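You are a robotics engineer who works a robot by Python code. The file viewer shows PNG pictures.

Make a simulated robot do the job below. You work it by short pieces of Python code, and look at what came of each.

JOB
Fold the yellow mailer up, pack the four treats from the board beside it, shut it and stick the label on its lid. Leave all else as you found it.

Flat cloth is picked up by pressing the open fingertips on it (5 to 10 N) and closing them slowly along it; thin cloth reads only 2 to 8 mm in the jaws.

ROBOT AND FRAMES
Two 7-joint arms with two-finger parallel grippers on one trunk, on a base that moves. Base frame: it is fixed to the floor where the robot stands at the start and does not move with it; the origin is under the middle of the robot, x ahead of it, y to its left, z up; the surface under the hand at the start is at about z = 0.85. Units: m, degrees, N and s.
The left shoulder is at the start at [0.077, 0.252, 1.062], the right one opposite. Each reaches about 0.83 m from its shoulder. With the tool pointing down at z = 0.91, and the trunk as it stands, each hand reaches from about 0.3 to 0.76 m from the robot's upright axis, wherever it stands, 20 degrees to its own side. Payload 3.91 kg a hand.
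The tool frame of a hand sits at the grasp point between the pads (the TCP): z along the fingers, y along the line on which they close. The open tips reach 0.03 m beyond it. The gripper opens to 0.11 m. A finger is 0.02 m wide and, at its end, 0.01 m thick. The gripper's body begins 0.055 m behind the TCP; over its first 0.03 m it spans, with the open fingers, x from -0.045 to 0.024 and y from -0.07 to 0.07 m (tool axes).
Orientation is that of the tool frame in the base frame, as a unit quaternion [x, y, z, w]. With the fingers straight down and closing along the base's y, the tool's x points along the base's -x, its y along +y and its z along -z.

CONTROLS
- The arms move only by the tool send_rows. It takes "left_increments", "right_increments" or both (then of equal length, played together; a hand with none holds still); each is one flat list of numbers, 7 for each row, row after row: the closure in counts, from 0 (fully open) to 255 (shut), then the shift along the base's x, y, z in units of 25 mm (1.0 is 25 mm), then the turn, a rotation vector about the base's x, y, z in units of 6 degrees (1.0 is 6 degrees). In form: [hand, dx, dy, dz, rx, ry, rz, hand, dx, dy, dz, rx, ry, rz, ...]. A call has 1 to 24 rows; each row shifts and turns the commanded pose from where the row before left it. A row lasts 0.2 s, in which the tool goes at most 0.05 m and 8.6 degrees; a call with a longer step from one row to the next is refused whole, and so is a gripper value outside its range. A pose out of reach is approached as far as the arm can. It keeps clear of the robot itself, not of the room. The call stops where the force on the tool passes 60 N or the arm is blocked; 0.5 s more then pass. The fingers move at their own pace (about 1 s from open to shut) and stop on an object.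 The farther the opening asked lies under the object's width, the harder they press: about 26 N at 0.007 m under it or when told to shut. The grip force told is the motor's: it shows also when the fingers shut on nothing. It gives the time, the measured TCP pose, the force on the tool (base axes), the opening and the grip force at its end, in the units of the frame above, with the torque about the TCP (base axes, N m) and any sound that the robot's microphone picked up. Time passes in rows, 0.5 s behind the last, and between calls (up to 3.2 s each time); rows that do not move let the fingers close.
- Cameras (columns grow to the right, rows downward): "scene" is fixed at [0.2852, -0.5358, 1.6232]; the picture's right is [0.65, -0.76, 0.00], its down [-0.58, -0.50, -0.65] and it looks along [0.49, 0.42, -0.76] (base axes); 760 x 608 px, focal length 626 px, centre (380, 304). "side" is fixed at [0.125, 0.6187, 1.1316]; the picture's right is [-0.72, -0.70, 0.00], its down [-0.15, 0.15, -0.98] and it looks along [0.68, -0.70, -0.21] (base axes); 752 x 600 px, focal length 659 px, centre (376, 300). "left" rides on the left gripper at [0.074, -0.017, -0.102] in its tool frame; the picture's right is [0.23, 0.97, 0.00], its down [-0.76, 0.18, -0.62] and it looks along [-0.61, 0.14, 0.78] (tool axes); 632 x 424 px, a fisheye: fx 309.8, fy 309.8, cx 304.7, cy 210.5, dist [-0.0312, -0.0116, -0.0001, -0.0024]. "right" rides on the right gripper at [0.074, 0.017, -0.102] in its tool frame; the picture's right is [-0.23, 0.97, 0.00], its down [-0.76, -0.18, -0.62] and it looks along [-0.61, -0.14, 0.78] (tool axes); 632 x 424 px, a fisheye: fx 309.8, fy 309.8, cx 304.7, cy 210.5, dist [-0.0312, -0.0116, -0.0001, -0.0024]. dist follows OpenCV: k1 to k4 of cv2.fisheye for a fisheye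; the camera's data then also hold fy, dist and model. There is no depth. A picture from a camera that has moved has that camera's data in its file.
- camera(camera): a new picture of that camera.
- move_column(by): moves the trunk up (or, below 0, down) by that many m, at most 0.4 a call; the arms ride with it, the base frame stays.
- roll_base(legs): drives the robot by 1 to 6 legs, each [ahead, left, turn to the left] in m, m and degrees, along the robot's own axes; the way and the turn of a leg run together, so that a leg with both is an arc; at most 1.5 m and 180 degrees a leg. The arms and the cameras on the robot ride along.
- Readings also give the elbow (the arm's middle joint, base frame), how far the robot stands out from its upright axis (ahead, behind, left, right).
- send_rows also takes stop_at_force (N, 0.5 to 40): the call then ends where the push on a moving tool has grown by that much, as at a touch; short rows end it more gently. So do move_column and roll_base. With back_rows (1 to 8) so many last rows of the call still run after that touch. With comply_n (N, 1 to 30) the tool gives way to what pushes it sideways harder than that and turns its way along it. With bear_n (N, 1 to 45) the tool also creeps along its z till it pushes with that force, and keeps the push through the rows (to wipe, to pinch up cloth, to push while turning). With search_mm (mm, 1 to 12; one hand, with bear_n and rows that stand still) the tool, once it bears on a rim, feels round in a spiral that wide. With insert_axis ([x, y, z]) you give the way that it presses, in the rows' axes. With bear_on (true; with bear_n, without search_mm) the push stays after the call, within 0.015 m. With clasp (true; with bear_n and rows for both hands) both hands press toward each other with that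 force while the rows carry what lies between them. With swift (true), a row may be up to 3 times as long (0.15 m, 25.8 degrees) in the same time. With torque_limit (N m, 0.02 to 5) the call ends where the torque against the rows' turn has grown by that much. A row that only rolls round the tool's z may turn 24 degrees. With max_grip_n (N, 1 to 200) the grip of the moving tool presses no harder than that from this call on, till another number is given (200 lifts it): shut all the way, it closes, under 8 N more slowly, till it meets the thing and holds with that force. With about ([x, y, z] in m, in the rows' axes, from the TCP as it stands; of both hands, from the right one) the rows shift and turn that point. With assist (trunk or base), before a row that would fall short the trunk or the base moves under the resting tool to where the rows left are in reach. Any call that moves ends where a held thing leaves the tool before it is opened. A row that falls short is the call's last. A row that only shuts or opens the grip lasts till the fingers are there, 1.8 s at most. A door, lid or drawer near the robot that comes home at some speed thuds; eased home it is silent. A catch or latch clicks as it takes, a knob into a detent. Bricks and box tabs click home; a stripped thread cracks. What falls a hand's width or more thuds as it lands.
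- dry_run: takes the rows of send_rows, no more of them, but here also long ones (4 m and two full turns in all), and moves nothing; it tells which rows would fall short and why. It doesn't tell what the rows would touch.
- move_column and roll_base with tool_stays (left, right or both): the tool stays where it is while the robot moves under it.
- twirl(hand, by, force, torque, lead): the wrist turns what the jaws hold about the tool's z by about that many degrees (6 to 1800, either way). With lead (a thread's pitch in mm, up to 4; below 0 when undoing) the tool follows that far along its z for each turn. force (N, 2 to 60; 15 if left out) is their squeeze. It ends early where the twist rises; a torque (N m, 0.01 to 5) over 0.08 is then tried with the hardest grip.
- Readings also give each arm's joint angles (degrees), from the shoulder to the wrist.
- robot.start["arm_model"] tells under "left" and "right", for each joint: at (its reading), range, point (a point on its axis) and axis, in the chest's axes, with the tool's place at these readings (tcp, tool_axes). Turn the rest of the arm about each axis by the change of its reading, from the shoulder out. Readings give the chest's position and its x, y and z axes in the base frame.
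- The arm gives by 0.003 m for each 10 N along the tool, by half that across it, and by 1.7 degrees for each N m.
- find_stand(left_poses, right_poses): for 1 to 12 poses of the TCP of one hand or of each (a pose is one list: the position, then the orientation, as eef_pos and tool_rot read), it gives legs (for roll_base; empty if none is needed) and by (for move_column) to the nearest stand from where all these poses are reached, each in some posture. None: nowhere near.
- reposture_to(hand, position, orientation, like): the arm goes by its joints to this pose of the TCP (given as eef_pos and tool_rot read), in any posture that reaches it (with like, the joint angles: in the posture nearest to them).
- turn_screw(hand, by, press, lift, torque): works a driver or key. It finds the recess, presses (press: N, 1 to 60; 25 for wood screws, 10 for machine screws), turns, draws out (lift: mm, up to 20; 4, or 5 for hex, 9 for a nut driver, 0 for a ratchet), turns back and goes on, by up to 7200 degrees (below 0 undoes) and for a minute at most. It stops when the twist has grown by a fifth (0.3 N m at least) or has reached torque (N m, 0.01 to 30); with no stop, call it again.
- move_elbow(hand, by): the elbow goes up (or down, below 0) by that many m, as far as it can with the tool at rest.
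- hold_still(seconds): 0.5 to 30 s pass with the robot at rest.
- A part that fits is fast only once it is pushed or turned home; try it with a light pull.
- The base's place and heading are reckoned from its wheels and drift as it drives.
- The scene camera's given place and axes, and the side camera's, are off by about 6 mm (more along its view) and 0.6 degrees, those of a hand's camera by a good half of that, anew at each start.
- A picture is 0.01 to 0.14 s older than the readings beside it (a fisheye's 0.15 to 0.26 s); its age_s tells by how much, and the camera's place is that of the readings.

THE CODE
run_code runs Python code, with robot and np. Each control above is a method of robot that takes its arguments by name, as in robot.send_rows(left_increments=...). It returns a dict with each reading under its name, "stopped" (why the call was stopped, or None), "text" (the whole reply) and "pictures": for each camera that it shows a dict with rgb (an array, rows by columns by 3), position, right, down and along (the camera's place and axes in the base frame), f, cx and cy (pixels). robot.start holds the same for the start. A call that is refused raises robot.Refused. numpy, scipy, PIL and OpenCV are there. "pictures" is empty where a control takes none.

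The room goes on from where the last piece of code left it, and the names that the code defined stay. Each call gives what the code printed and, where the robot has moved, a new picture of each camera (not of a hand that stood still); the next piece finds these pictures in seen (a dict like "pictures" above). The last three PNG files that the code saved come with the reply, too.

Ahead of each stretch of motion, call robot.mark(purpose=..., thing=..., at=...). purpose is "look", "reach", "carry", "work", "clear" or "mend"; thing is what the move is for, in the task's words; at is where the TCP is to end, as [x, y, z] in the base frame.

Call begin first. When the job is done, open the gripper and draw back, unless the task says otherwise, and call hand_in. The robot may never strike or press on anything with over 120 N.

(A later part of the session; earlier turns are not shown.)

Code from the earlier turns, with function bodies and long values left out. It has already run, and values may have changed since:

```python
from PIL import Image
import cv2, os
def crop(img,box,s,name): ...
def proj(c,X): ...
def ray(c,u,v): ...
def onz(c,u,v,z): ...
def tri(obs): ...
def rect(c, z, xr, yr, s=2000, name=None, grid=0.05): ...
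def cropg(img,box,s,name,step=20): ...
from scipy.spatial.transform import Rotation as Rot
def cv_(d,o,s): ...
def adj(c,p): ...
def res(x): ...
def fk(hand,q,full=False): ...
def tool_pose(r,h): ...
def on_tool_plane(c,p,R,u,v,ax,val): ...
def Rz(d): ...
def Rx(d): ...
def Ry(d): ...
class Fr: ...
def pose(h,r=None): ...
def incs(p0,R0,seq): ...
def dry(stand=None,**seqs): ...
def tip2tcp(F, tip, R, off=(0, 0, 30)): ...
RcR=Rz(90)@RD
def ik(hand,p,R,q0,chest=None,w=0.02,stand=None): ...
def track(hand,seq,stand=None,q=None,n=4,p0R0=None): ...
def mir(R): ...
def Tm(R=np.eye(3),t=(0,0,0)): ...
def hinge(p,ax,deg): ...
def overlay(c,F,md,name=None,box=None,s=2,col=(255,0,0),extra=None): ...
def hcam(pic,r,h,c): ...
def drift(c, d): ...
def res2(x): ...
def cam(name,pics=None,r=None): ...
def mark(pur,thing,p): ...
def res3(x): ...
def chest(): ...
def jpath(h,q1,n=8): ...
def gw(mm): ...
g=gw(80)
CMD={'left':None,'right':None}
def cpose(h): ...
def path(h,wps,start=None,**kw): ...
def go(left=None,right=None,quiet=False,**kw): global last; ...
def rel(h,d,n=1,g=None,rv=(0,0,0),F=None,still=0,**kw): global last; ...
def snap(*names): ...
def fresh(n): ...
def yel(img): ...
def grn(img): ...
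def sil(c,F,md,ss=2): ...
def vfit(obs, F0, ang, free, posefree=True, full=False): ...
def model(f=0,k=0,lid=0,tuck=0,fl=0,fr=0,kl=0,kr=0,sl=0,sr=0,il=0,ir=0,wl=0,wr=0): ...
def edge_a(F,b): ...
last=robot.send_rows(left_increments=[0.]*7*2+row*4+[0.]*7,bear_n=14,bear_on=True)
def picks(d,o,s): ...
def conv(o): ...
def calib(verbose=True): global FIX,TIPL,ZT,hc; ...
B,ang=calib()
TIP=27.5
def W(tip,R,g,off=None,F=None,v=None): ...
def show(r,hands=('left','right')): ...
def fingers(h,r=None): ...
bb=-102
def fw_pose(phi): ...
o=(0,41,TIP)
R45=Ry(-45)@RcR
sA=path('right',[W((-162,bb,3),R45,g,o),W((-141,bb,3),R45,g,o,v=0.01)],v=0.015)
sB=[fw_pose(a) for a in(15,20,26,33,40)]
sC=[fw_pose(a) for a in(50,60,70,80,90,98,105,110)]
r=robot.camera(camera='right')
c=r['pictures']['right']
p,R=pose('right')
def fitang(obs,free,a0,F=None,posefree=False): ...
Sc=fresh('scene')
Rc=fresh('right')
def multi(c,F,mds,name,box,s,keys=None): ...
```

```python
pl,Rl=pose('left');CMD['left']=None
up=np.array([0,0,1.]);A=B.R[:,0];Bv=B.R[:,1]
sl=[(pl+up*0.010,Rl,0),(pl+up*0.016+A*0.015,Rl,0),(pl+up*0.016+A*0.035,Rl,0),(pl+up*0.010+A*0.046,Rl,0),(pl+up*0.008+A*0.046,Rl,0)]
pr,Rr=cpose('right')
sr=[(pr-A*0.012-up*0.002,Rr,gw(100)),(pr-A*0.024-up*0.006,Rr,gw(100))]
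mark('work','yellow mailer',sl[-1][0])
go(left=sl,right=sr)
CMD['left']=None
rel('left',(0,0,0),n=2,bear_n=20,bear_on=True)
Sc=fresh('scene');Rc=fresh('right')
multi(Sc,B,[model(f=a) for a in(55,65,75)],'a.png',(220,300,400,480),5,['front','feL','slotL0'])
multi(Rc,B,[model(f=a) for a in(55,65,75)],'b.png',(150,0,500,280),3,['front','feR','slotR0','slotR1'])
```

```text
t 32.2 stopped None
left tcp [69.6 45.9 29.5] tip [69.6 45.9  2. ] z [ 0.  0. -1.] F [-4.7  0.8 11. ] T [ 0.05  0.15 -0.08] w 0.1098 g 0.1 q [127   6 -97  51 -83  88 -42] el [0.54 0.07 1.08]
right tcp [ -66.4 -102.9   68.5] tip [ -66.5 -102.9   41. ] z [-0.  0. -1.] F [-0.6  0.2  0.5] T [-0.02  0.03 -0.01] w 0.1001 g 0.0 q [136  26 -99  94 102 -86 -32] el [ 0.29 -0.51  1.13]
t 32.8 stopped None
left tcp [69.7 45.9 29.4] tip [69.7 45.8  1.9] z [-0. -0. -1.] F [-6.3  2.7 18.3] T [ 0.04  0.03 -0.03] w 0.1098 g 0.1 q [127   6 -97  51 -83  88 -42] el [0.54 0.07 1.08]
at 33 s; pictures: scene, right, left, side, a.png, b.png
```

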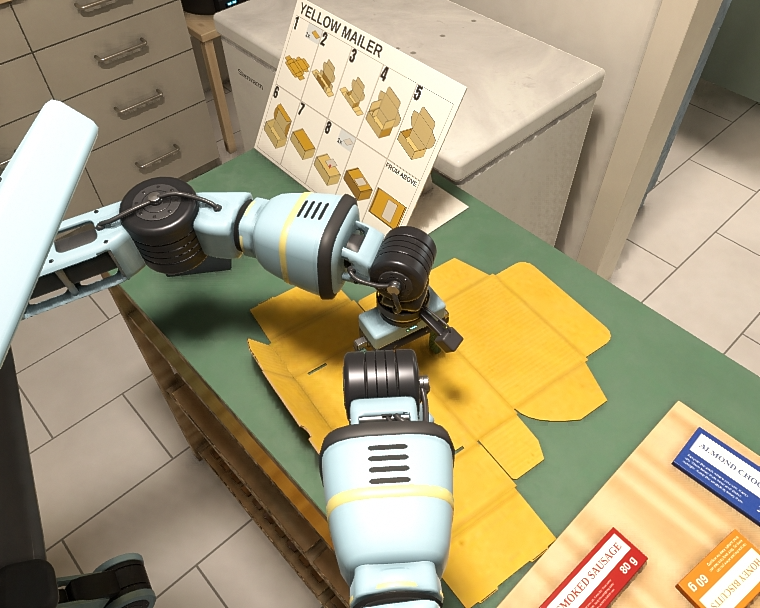

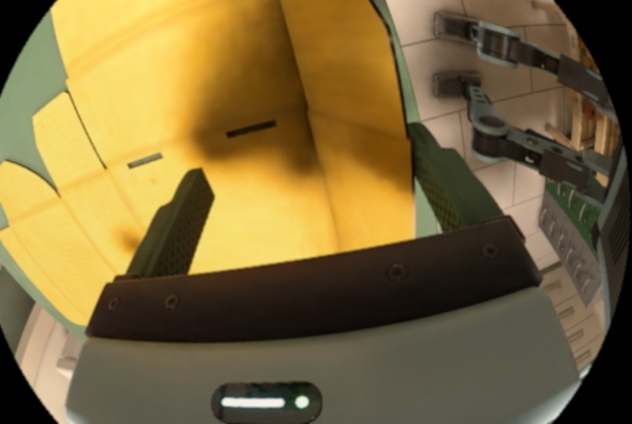

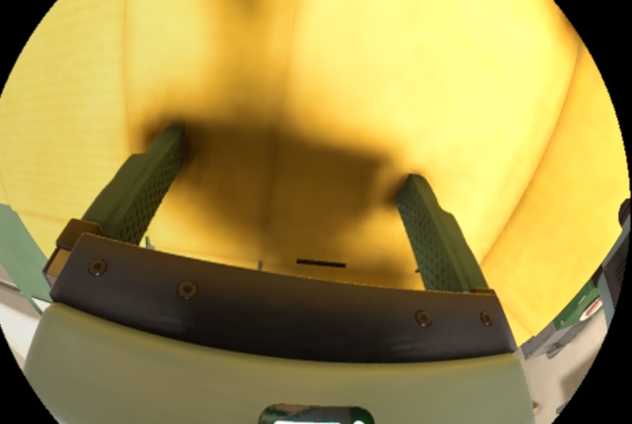

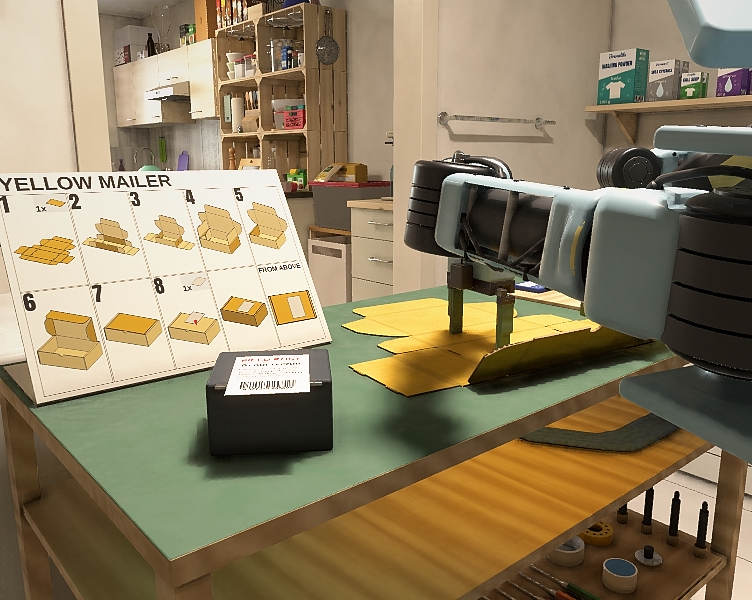

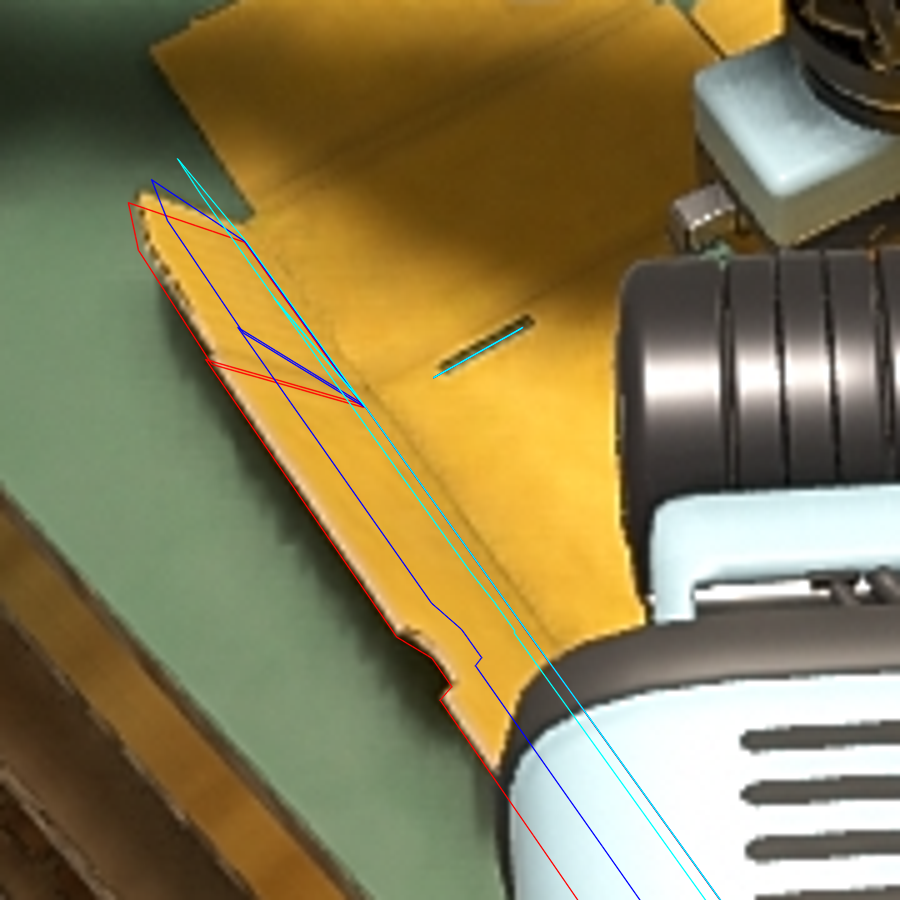

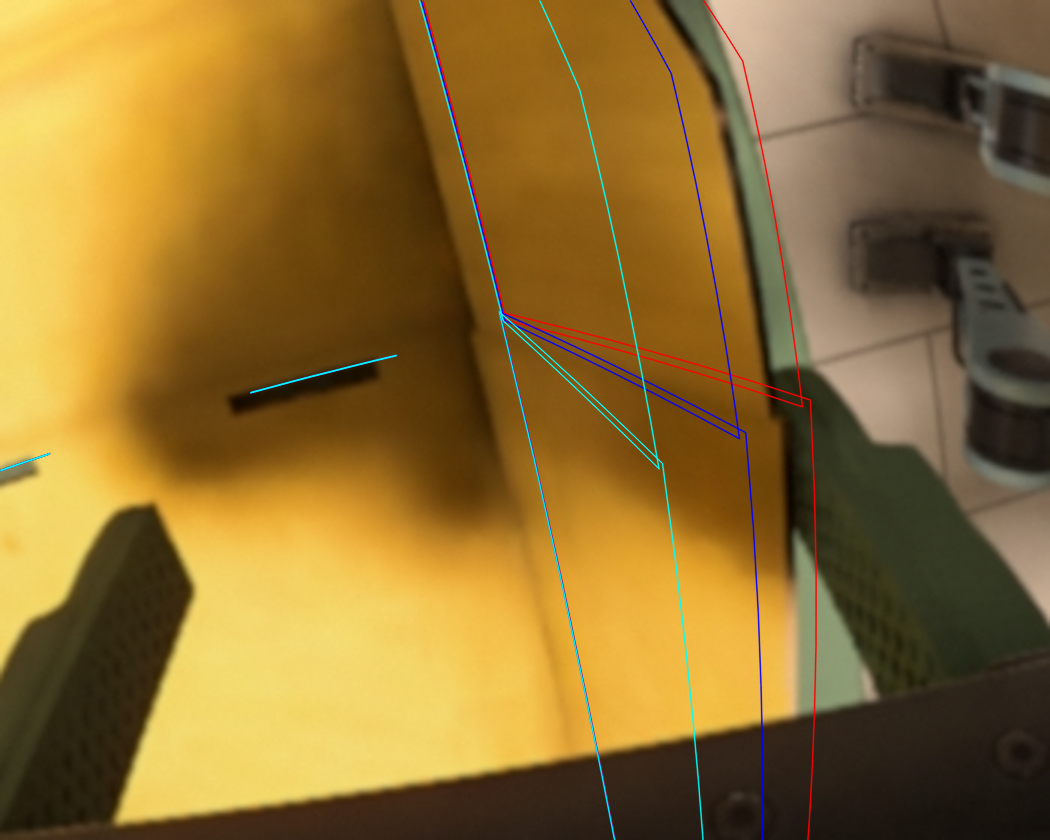

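```python
ob=[(Sc,'slotL0',0,220+441/5-.5,300+367/5-.5),(Sc,'slotL0',1,220+532/5-.5,300+319/5-.5),(Sc,'innerL',1,220+150/5-.5,300+47/5-.5),(Sc,'wingR',5,607,400),(Sc,'innerR',2,556.5,538.5),(Rc,'slotR0',0,150+377/3-.5,369/3-.5),(Rc,'slotR0',1,150+232/3-.5,405/3-.5),(Rc,'front',1,150+782/3-.5,420/3-.5),(Sc,'feL',2,220+143/5-.5,300+191/5-.5)]
B,ang=vfit(ob,B,dict(f=56),['f'])
def fw2(phi,w):
    c,s=np.cos(np.radians(phi)),np.sin(np.radians(phi));o=(0,w/2+1,TIP)
    tip=np.array([-78.5-73*c-s,bb,1+73*s-c-22]) if phi<90 else np.array([-78.5-51*c-s,bb,1+51*s-c])
    return W(tip,RcR,gw(w),o)
sD=[fw2(a,w) for a,w in((65,85),(80,65),(95,48),(112,38),(128,38),(142,38),(153,38),(160,38),(163,38))]
print(dry(right=sD))
mark('work','yellow mailer front wall',sD[-1][0])
go(right=sD+[sD[-1]]*5)
Rc1=fresh('right')
sE=[fw2(a,w) for a,w in((155,38),(138,38),(118,45),(98,60),(80,75),(68,80))]
go(right=sE+[sE[-1]]*2)
Sc=fresh('scene');Rc=fresh('right')
multi(Sc,B,[model(f=a) for a in(70,80,90)],'a.png',(220,300,400,480),5,['front','feL','slotL0'])
multi(Rc,B,[model(f=a) for a in(70,80,90)],'b.png',(150,0,500,280),3,['front','feR','slotR0','slotR1'])
multi(Rc1,B,[model(f=a) for a in(150,163)],'c.png',(150,0,500,280),3,['front','feR','slotR0','slotR1'])
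```

```text
pose [ 0.623  -0.222   0.8529] -13.54 {'f': 55.3} res [ 0.9 -0.3  0.4 -0.6  0.4 -0.2 -0.1 -0.6 -0.6 -1.3  0.5 -0.3  0.8 -0.1
 -0.3 -0.6 -0.1 -0.3]
every row is in reach
t 36.1 stopped None
left tcp [65.2 44.7 29.3] tip [65.2 44.6  1.8] z [ 0. -0. -1.] F [-0.8  0.  20.8] T [ 0.09  0.18 -0.03] w 0.1096 g 0.1 q [127   6 -97  50 -83  88 -43] el [0.54 0.07 1.08]
right tcp [ -11.8 -104.    51.4] tip [ -12.1 -104.    23.9] z [-0.01 -0.   -1.  ] F [-6.8 -3.  14.6] T [-0.03  0.48  0.  ] w 0.0389 g 3.5 q [ 133   19 -100   76  102  -86  -42] el [ 0.32 -0.47  1.11]
t 38.2 stopped None
left tcp [65.2 44.7 29.3] tip [65.2 44.6  1.8] z [ 0. -0. -1.] F [-4.7  1.2 21.4] T [ 0.04  0.11 -0.02] w 0.1096 g 0.1 q [127   6 -96  51 -83  88 -42] el [0.54 0.07 1.08]
right tcp [ -65.9 -104.8   74.6] tip [ -65.7 -104.8   47.1] z [ 0.01 -0.   -1.  ] F [-0.4  0.3 -0.9] T [ 0.02 -0.01 -0.04] w 0.0796 g 0.0 q [ 137   26 -100   92  103  -86  -32] el [ 0.29 -0.5   1.13]
at 38 s; pictures: scene, right, side, a.png, b.png, c.png
```

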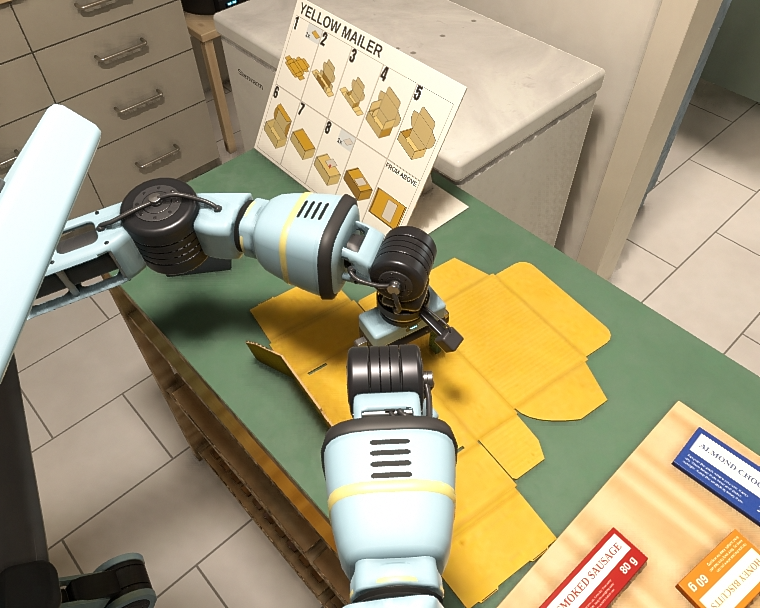

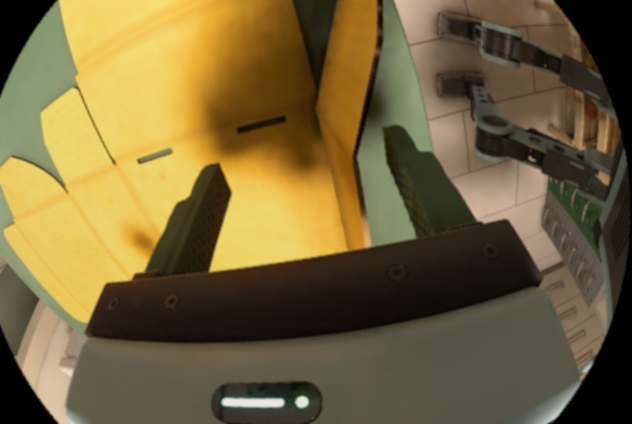

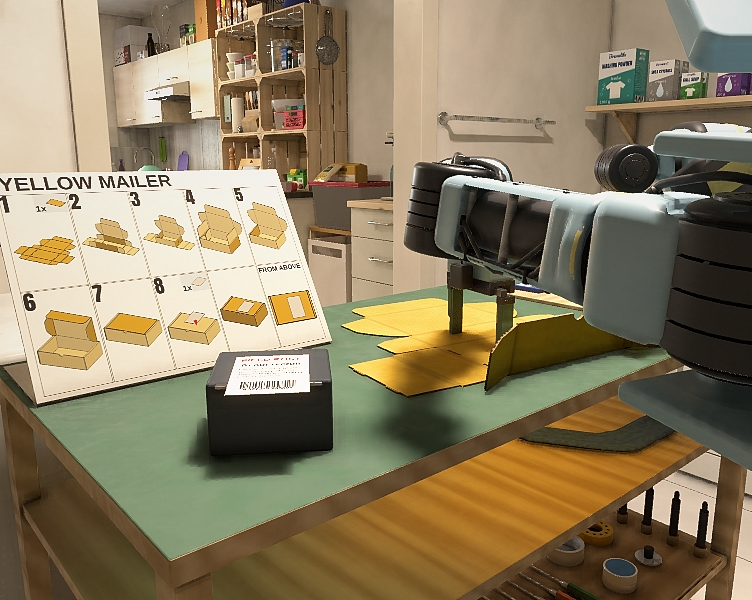

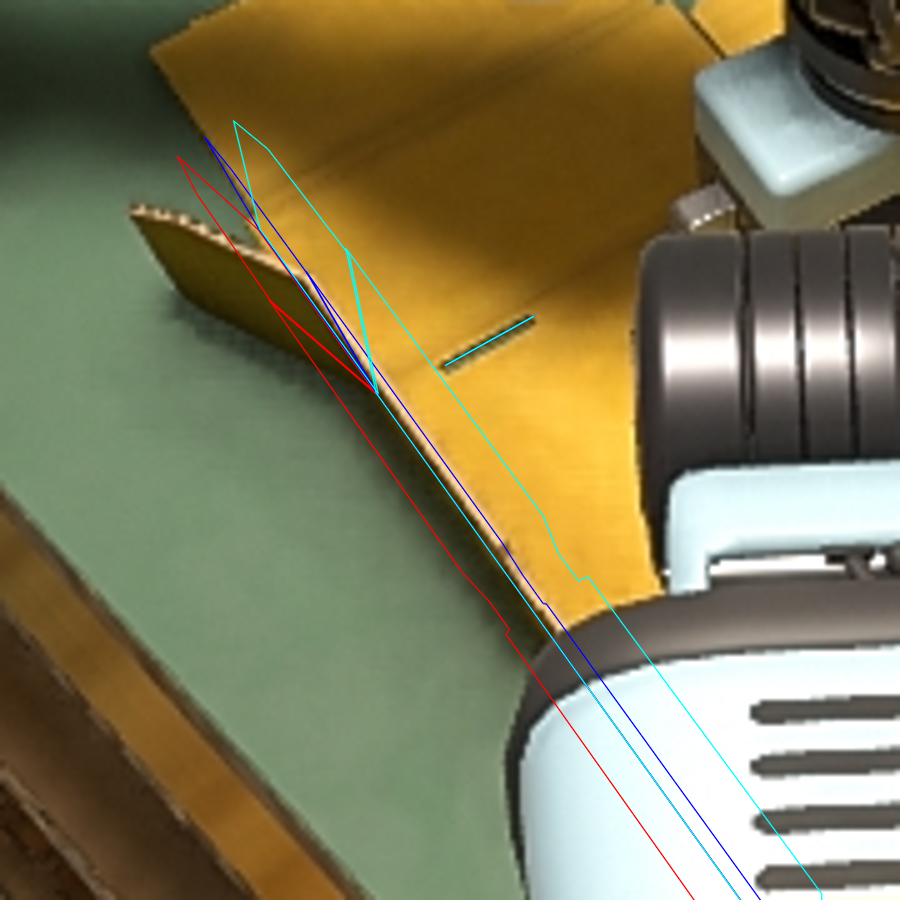

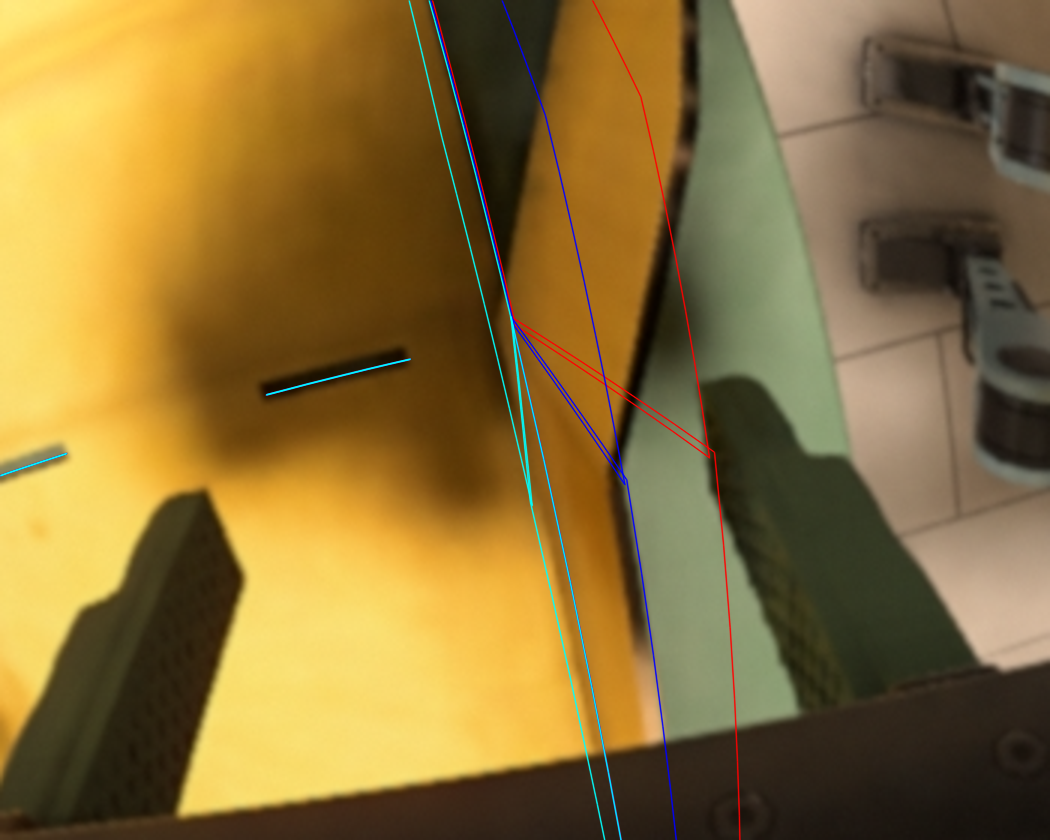

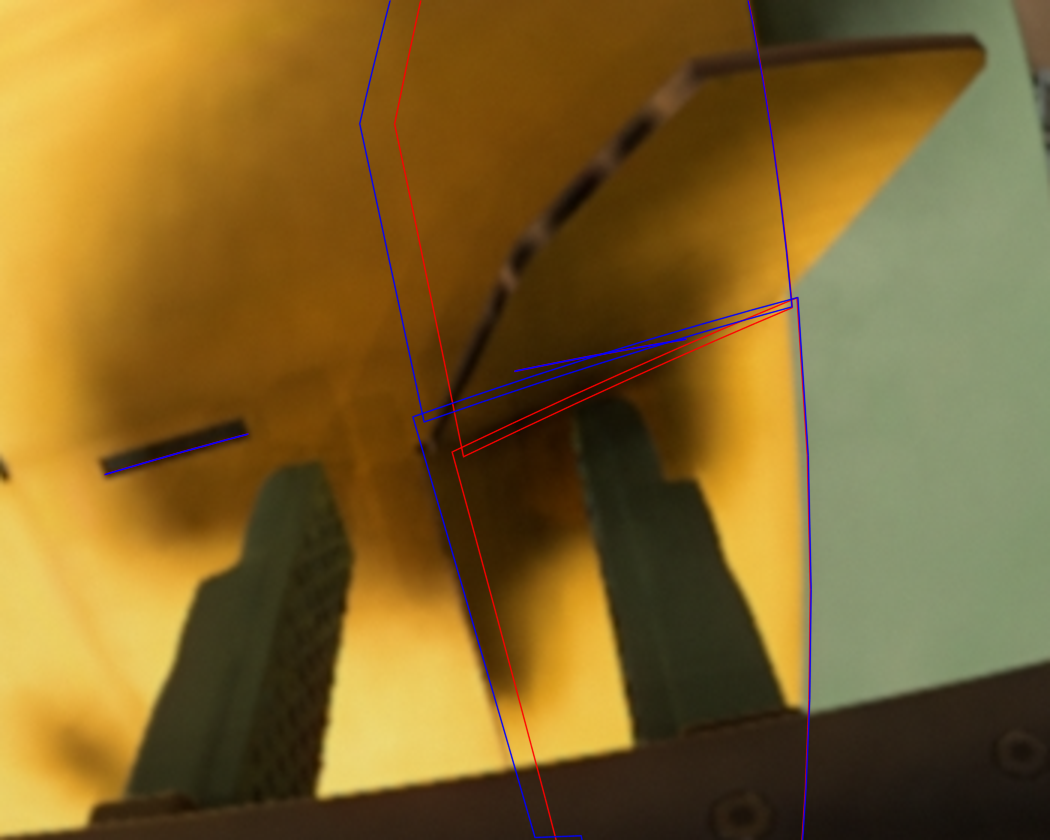

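```python
ang=dict(f=81,fl=-32,fr=-30)
def farW(a,b,z,w,R=None,v=None): return W((a,b,z),RcR if R is None else R,gw(w),(0,-(w/2+6),TIP),v=v)
H=np.array([-84,-114.5])
def arc(psi,r=48,s=-1): return H[0]+r*np.sin(np.radians(psi)),s*(114.5+r*np.cos(np.radians(psi)))
s1=path('right',[farW(-30,-106,82,72),farW(-105,-130,86,70),farW(*arc(-62),36,70)],v=0.035)
s2=[farW(*arc(p),34,70) for p in(-48,-28,-5,20,45,70,95,118,135)]
s3=[W((-83,-70,34),RcR,gw(45)),W((-76,-69,34),RcR,gw(22)),W((-73,-69,34),RcR,gw(14))]
print(len(s1),dry(right=s1+s2+s3))
mark('reach','yellow mailer right front ear',s1[-1][0]);go(right=s1,quiet=True)
mark('work','yellow mailer right front ear',s3[-1][0]);go(right=s2+s3+[s3[-1]]*3)
multi(fresh('right'),B,[model(f=90,fr=a) for a in(155,170)],'b.png',(150,0,500,280),3,['front','feR','slotR0','slotR1'])
```

```text
6 every row is in reach
t 42.0 stopped stopped in row 8 (left hand): the force on the tool passed its limit at 86 N (the readings are from after the stop); the commanded pose is now the measured one
left tcp [71.9 48.5 30.5] tip [71.9 48.6  3. ] z [-0.    0.01 -1.  ] F [ 0.   0.  -0.3] T [-0.01 -0.02  0.02] w 0.1098 g 0.1 q [127   6 -97  50 -83  88 -43] el [0.54 0.07 1.08]
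right tcp [ -83.8 -144.3   63.1] tip [ -83.6 -144.6   35.6] z [ 0.01 -0.01 -1.  ] F [-1.3 -0.5  0.2] T [-0.01  0.01 -0.03] w 0.0697 g 0.0 q [ 136   33 -100   99  100  -86  -31] el [ 0.27 -0.53  1.12]
  > stops so far: 1, the hardest at 86 N
  > stopped in row 8 (left hand): the force on the tool passed its limit at 86 N (the readings are from after the stop); the commanded pose is now the measured one
at 42 s; hardest force stop 86 N; pictures: scene, right, left, side, b.png
```

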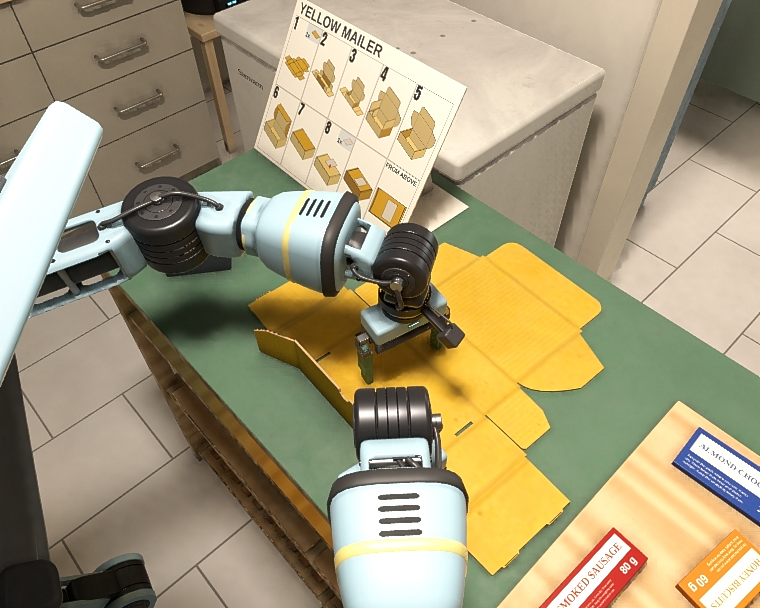

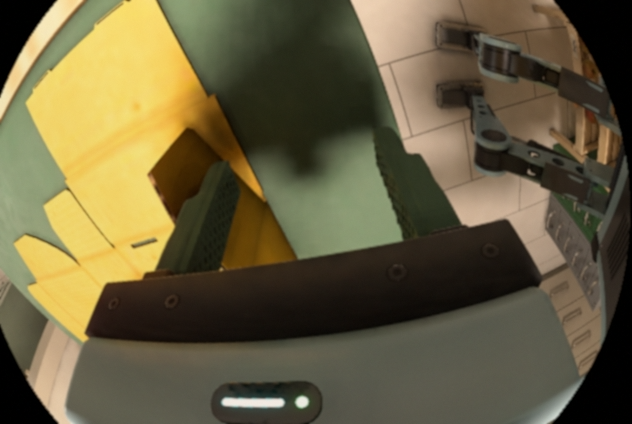

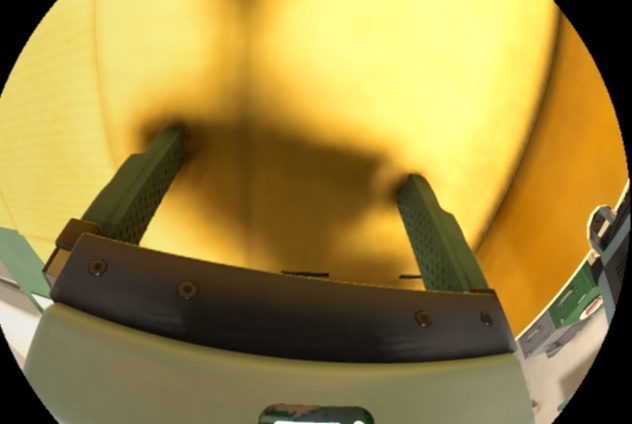

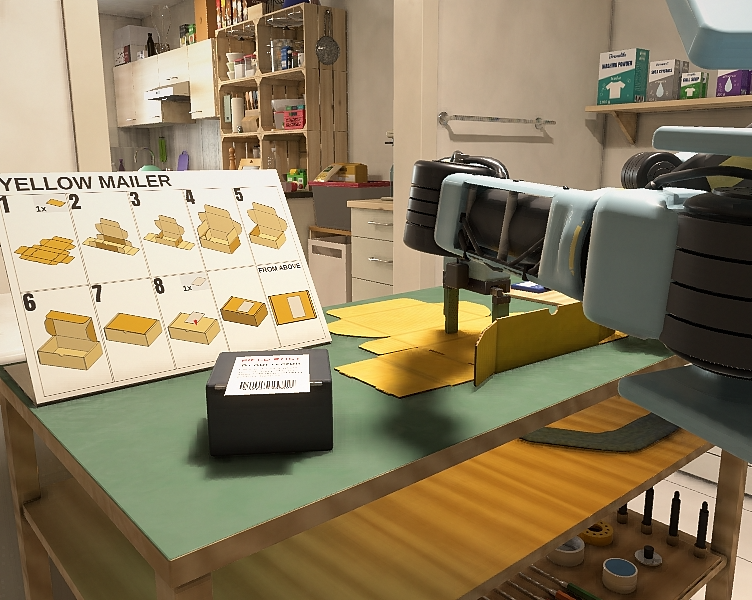

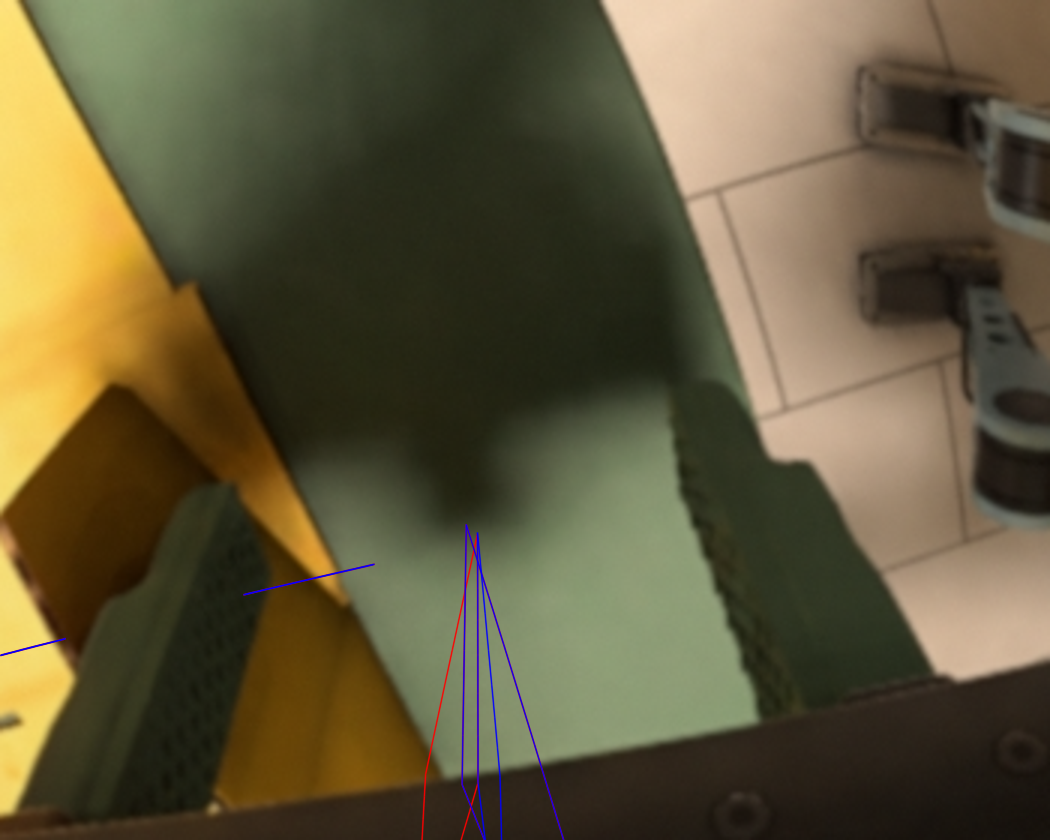

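```python
Sc=fresh('scene');Sd=fresh('side');Rc=fresh('right')
ob=[(Sc,'wingR',5,604.5,368),(Sc,'innerR',2,570.5,501),(Sc,'innerR',1,493,575),(Sc,'keR',2,550,427),(Sc,'innerL',1,248,305),(Sc,'feL',2,254.5,330),(Sd,'innerL',2,334,370),(Sd,'innerL',1,394,397),(Sd,'wingL',5,323,322),(Sd,'front',5,548,309),(Rc,'sideR',1,215,94),(Rc,'base',0,265,201),(Rc,'feR',1,189,128),(Rc,'feR',2,149,174)]
B,ang=vfit(ob,B,dict(f=95,fl=-32,fr=15),['f','fl','fr'])
overlay(Sc,B,model(**ang),'a.png',(220,220,640,608),3)
overlay(Sd,B,model(**ang),'b.png',(310,280,680,410),4)
overlay(Rc,B,model(**ang),'c.png',(0,0,420,300),3)
show(last)
```

```text
pose [ 0.6493 -0.2092  0.8529] -9.31 {'f': 88.1, 'fl': -23.4, 'fr': 20.0} res [-1.4  1.2 -4.3  1.2 -5.7  0.2 -1.7  1.1 -0.1 -1.9 -2.6 -1.2 -2.4 -2.6
  1.3 -0.4 -5.2  5.2 -0.4  0.7 -1.8  2.9 -0.  -1.6 -5.2 -0.3 -0.1 -0.7]
t 42.0 stopped stopped in row 8 (left hand): the force on the tool passed its limit at 86 N (the readings are from after the stop); the commanded pose is now the measured one
left tcp [51.3 26.2 30.5] tip [51.3 26.4  3. ] z [-0.    0.01 -1.  ] F [ 0.   0.  -0.3] T [-0.02 -0.02  0.02] w 0.1098 g 0.1 q [127   6 -97  50 -83  88 -43] el [0.54 0.07 1.08]
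right tcp [-118.2 -154.5   63.1] tip [-118.  -154.8   35.6] z [ 0.01 -0.01 -1.  ] F [-1.3 -0.4  0.2] T [-0.01  0.01 -0.03] w 0.0697 g 0.0 q [ 136   33 -100   99  100  -86  -31] el [ 0.27 -0.53  1.12]
  > stops so far: 1, the hardest at 86 N
  > stopped in row 8 (left hand): the force on the tool passed its limit at 86 N (the readings are from after the stop); the commanded pose is now the measured one
at 42 s; pictures: a.png, b.png, c.png
```

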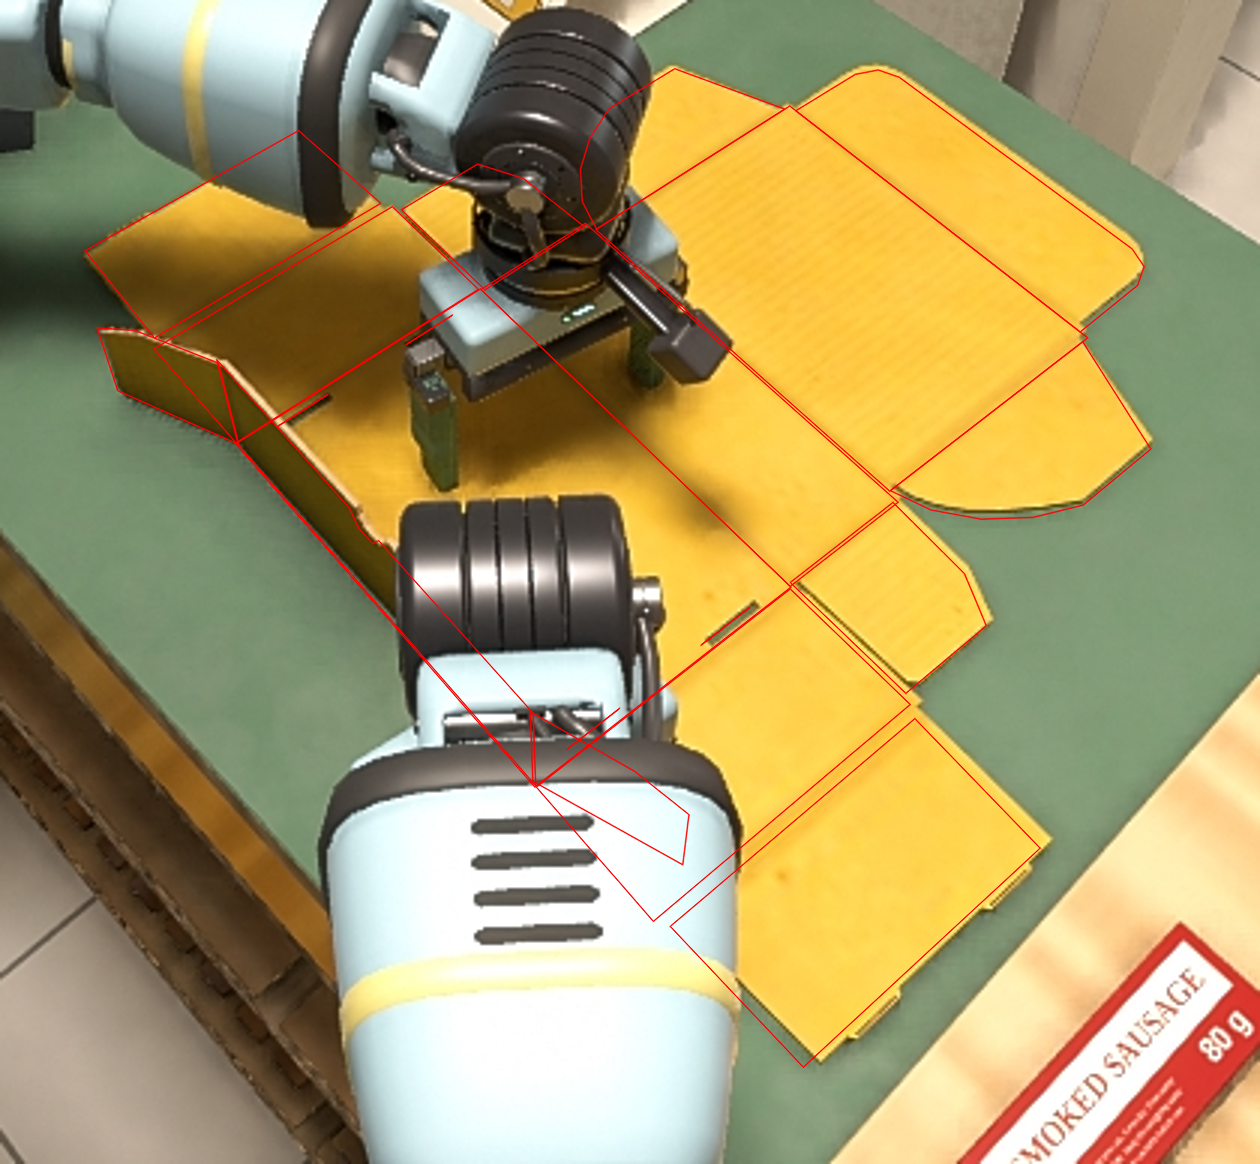

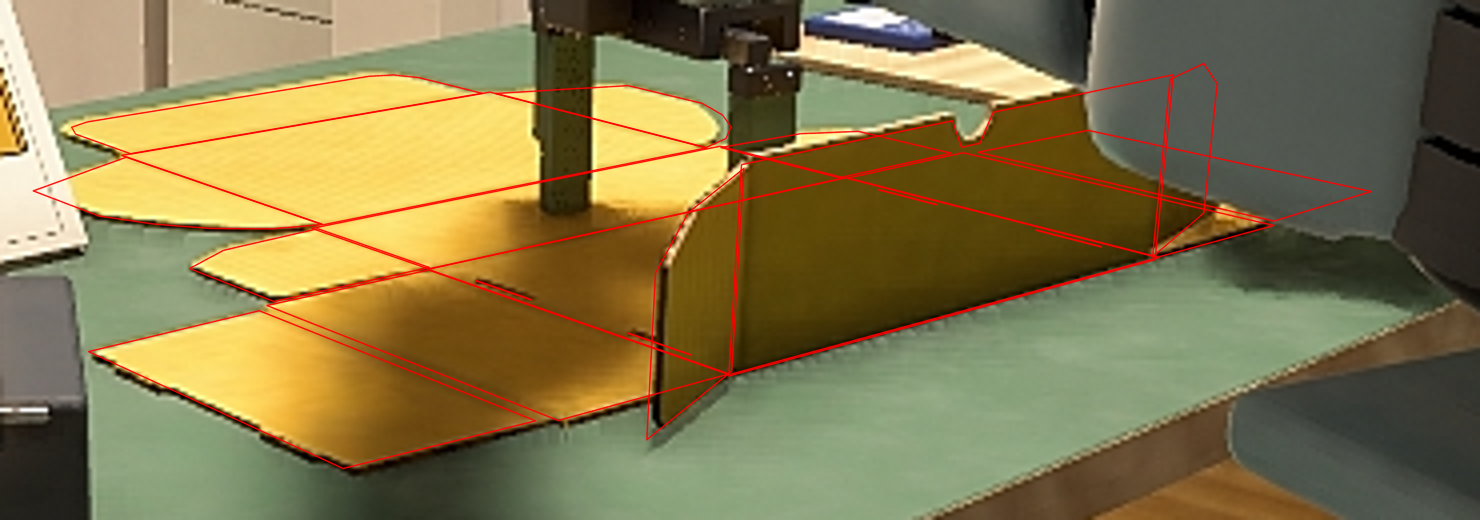

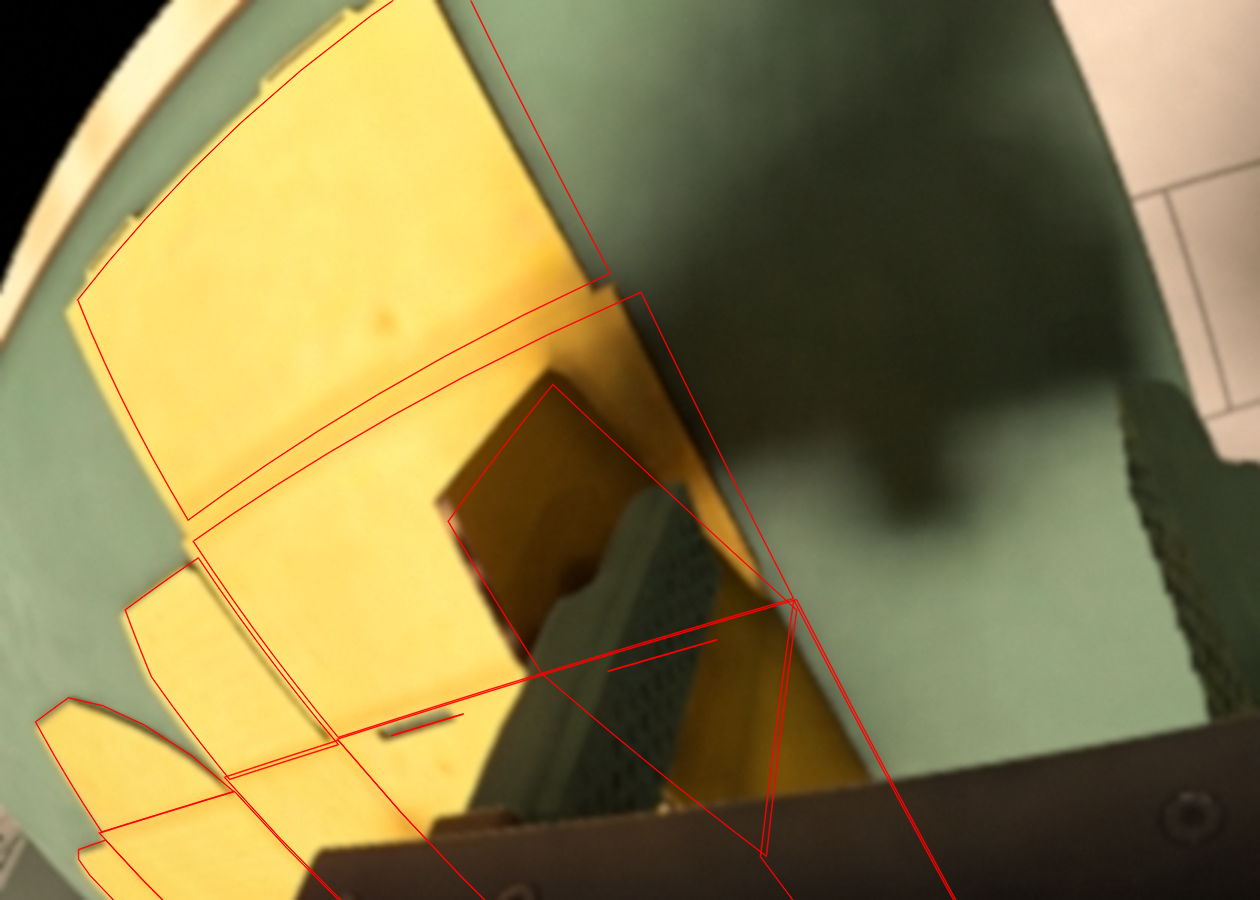

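```python
def pk(c,d,o,s): return [(c,*a) for a in picks(d,o,s)]
ob=pk(Sc,[('wingR',5,1153,441),('innerR',2,1052,839),('innerR',1,820,1062),('keR',2,992,620),('innerL',1,84,252),('feL',2,102,328),('wingL',5,676,65),('slotR1',0,709,642),('slotR1',1,757,603),('slotL0',1,330,396)],(220,220),3)+pk(Sd,[('innerL',2,90,352),('innerL',1,352,468),('keL',2,190,268),('front',5,952,116),('front',2,993,104)],(310,280),4)+pk(Rc,[('sideR',1,611,284),('innerR',2,65,314),('feR',1,553,369),('feR',2,436,500),('slotR1',0,450,716),('slotR1',1,382,737)],(0,0),3)
B,ang=vfit(ob,B,ang,['f','fl','fr'])
show(last)
overlay(Sc,B,model(**ang),'a.png',(220,220,640,608),3)
```

```text
pose [ 0.6517 -0.211   0.8529] -8.49 {'f': 88.3, 'fl': -21.9, 'fr': 15.4} res [ 0.  -0.2 -0.4  0.1 -0.3 -0.3  0.3 -0.5  0.4  0.9  0.2  0.2 -1.4  0.5
  0.1 -0.2 -0.   0.   0.5 -0.2  0.4  0.1  0.   0.  -0.4  0.2 -0.2  0.6
 -0.5  1.5  0.3  2.6  1.1 -1.1 -2.5 -0.7  0.1 -0.2  0.3 -0.5 -0.2  0.1]
t 42.0 stopped stopped in row 8 (left hand): the force on the tool passed its limit at 86 N (the readings are from after the stop); the commanded pose is now the measured one
left tcp [49.1 26.8 30.5] tip [49.1 27.   3. ] z [ 0.    0.01 -1.  ] F [ 0.   0.  -0.3] T [-0.02 -0.02  0.02] w 0.1098 g 0.1 q [127   6 -97  50 -83  88 -43] el [0.54 0.07 1.08]
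right tcp [-123.  -151.4   63.1] tip [-122.8 -151.8   35.6] z [ 0.01 -0.01 -1.  ] F [-1.4 -0.4  0.2] T [-0.01  0.01 -0.03] w 0.0697 g 0.0 q [ 136   33 -100   99  100  -86  -31] el [ 0.27 -0.53  1.12]
  > stops so far: 1, the hardest at 86 N
  > stopped in row 8 (left hand): the force on the tool passed its limit at 86 N (the readings are from after the stop); the commanded pose is now the measured one
at 42 s; pictures: a.png
```

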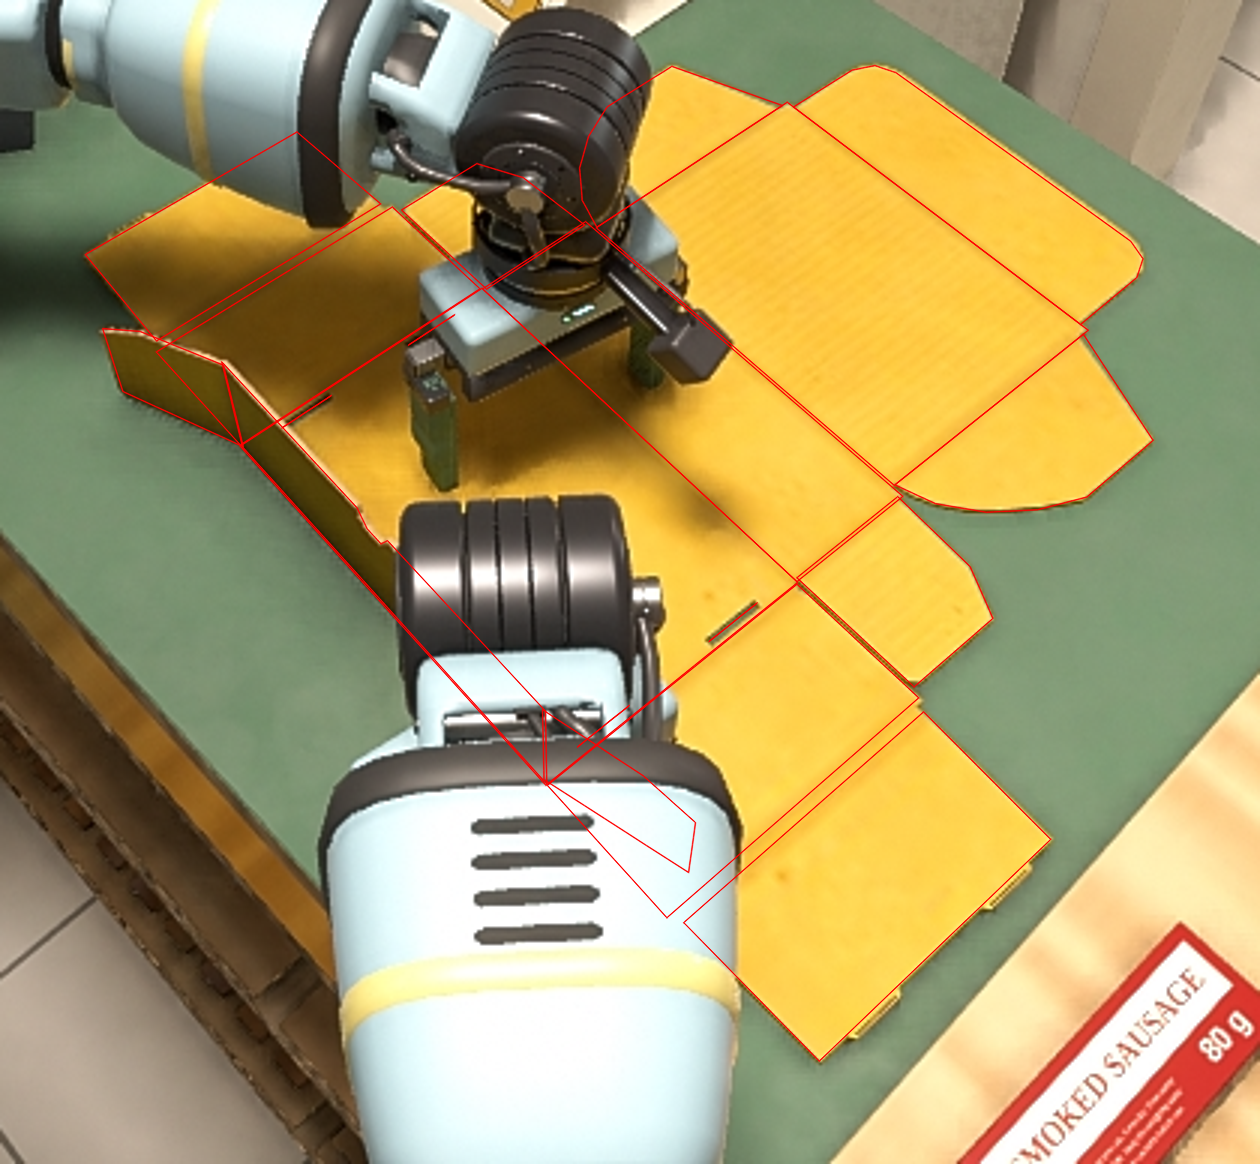

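```python
def tilted(R,ta,tb):
    z=np.array([ta,tb,-1.]);z/=np.linalg.norm(z);z0=np.array([0,0,-1.]);ax=np.cross(z0,z);n=np.linalg.norm(ax)
    return R if n<1e-9 else Rot.from_rotvec(ax/n*np.arcsin(n)).as_matrix()@R
def earW(eps,z=9,r=55):
    psi=np.radians(eps-14);E=[0,30,60,90,120,150,168]
    ta=np.interp(eps,E,[.36,.33,.22,.05,-.08,-.12,-.12]);tb=np.interp(eps,E,[.05,.12,.18,.18,.14,.05,0])
    return W((-79+r*np.sin(psi),-114.5-r*np.cos(psi),z),tilted(RcR,ta,tb),255)
CMD['left']=CMD['right']=None
mark('mend','yellow mailer',pose('left')[0])
rel('left',(0,0,0),n=2,bear_n=20,bear_on=True)
s1=path('right',[W((-116,-160,26),tilted(RcR,.2,.03),255),earW(-6)],v=0.012)
mark('mend','yellow mailer right front ear',s1[-1][0]);go(right=s1,quiet=True)
s2=[earW(e) for e in(5,15,25,35,45,55,65)]
mark('work','yellow mailer right front ear',s2[-1][0]);go(right=s2,stop_at_force=8)
overlay(fresh('right'),B,model(f=85,fr=65),'c.png',(0,0,500,300),2.5)
```

```text
t 43.0 stopped None
left tcp [48.2 28.  30.5] tip [48.2 28.1  3. ] z [ 0.  0. -1.] F [ 1.3  0.2 16.4] T [ 0.05  0.23 -0.02] w 0.1097 g 0.0 q [126   6 -97  50 -83  88 -43] el [0.55 0.07 1.08]
  > stops so far: 1, the hardest at 86 N
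t 48.2 stopped None
left tcp [48.2 28.  30.4] tip [48.2 28.   2.9] z [ 0.  0. -1.] F [ 1.6  0.4 21.2] T [ 0.08  0.3  -0.03] w 0.1097 g 0.1 q [126   6 -97  50 -83  88 -43] el [0.54 0.07 1.08]
right tcp [ -43.2 -153.    36.4] tip [ -38.2 -148.2    9.8] z [ 0.18  0.17 -0.97] F [ 0.1 -0.6  0.1] T [-0.02  0.06  0.02] w 0.0 g 19.8 q [128  32 -98  87  96 -72 -48] el [ 0.27 -0.53  1.09]
  > stops so far: 1, the hardest at 86 N
at 48 s; pictures: scene, right, side, c.png
```

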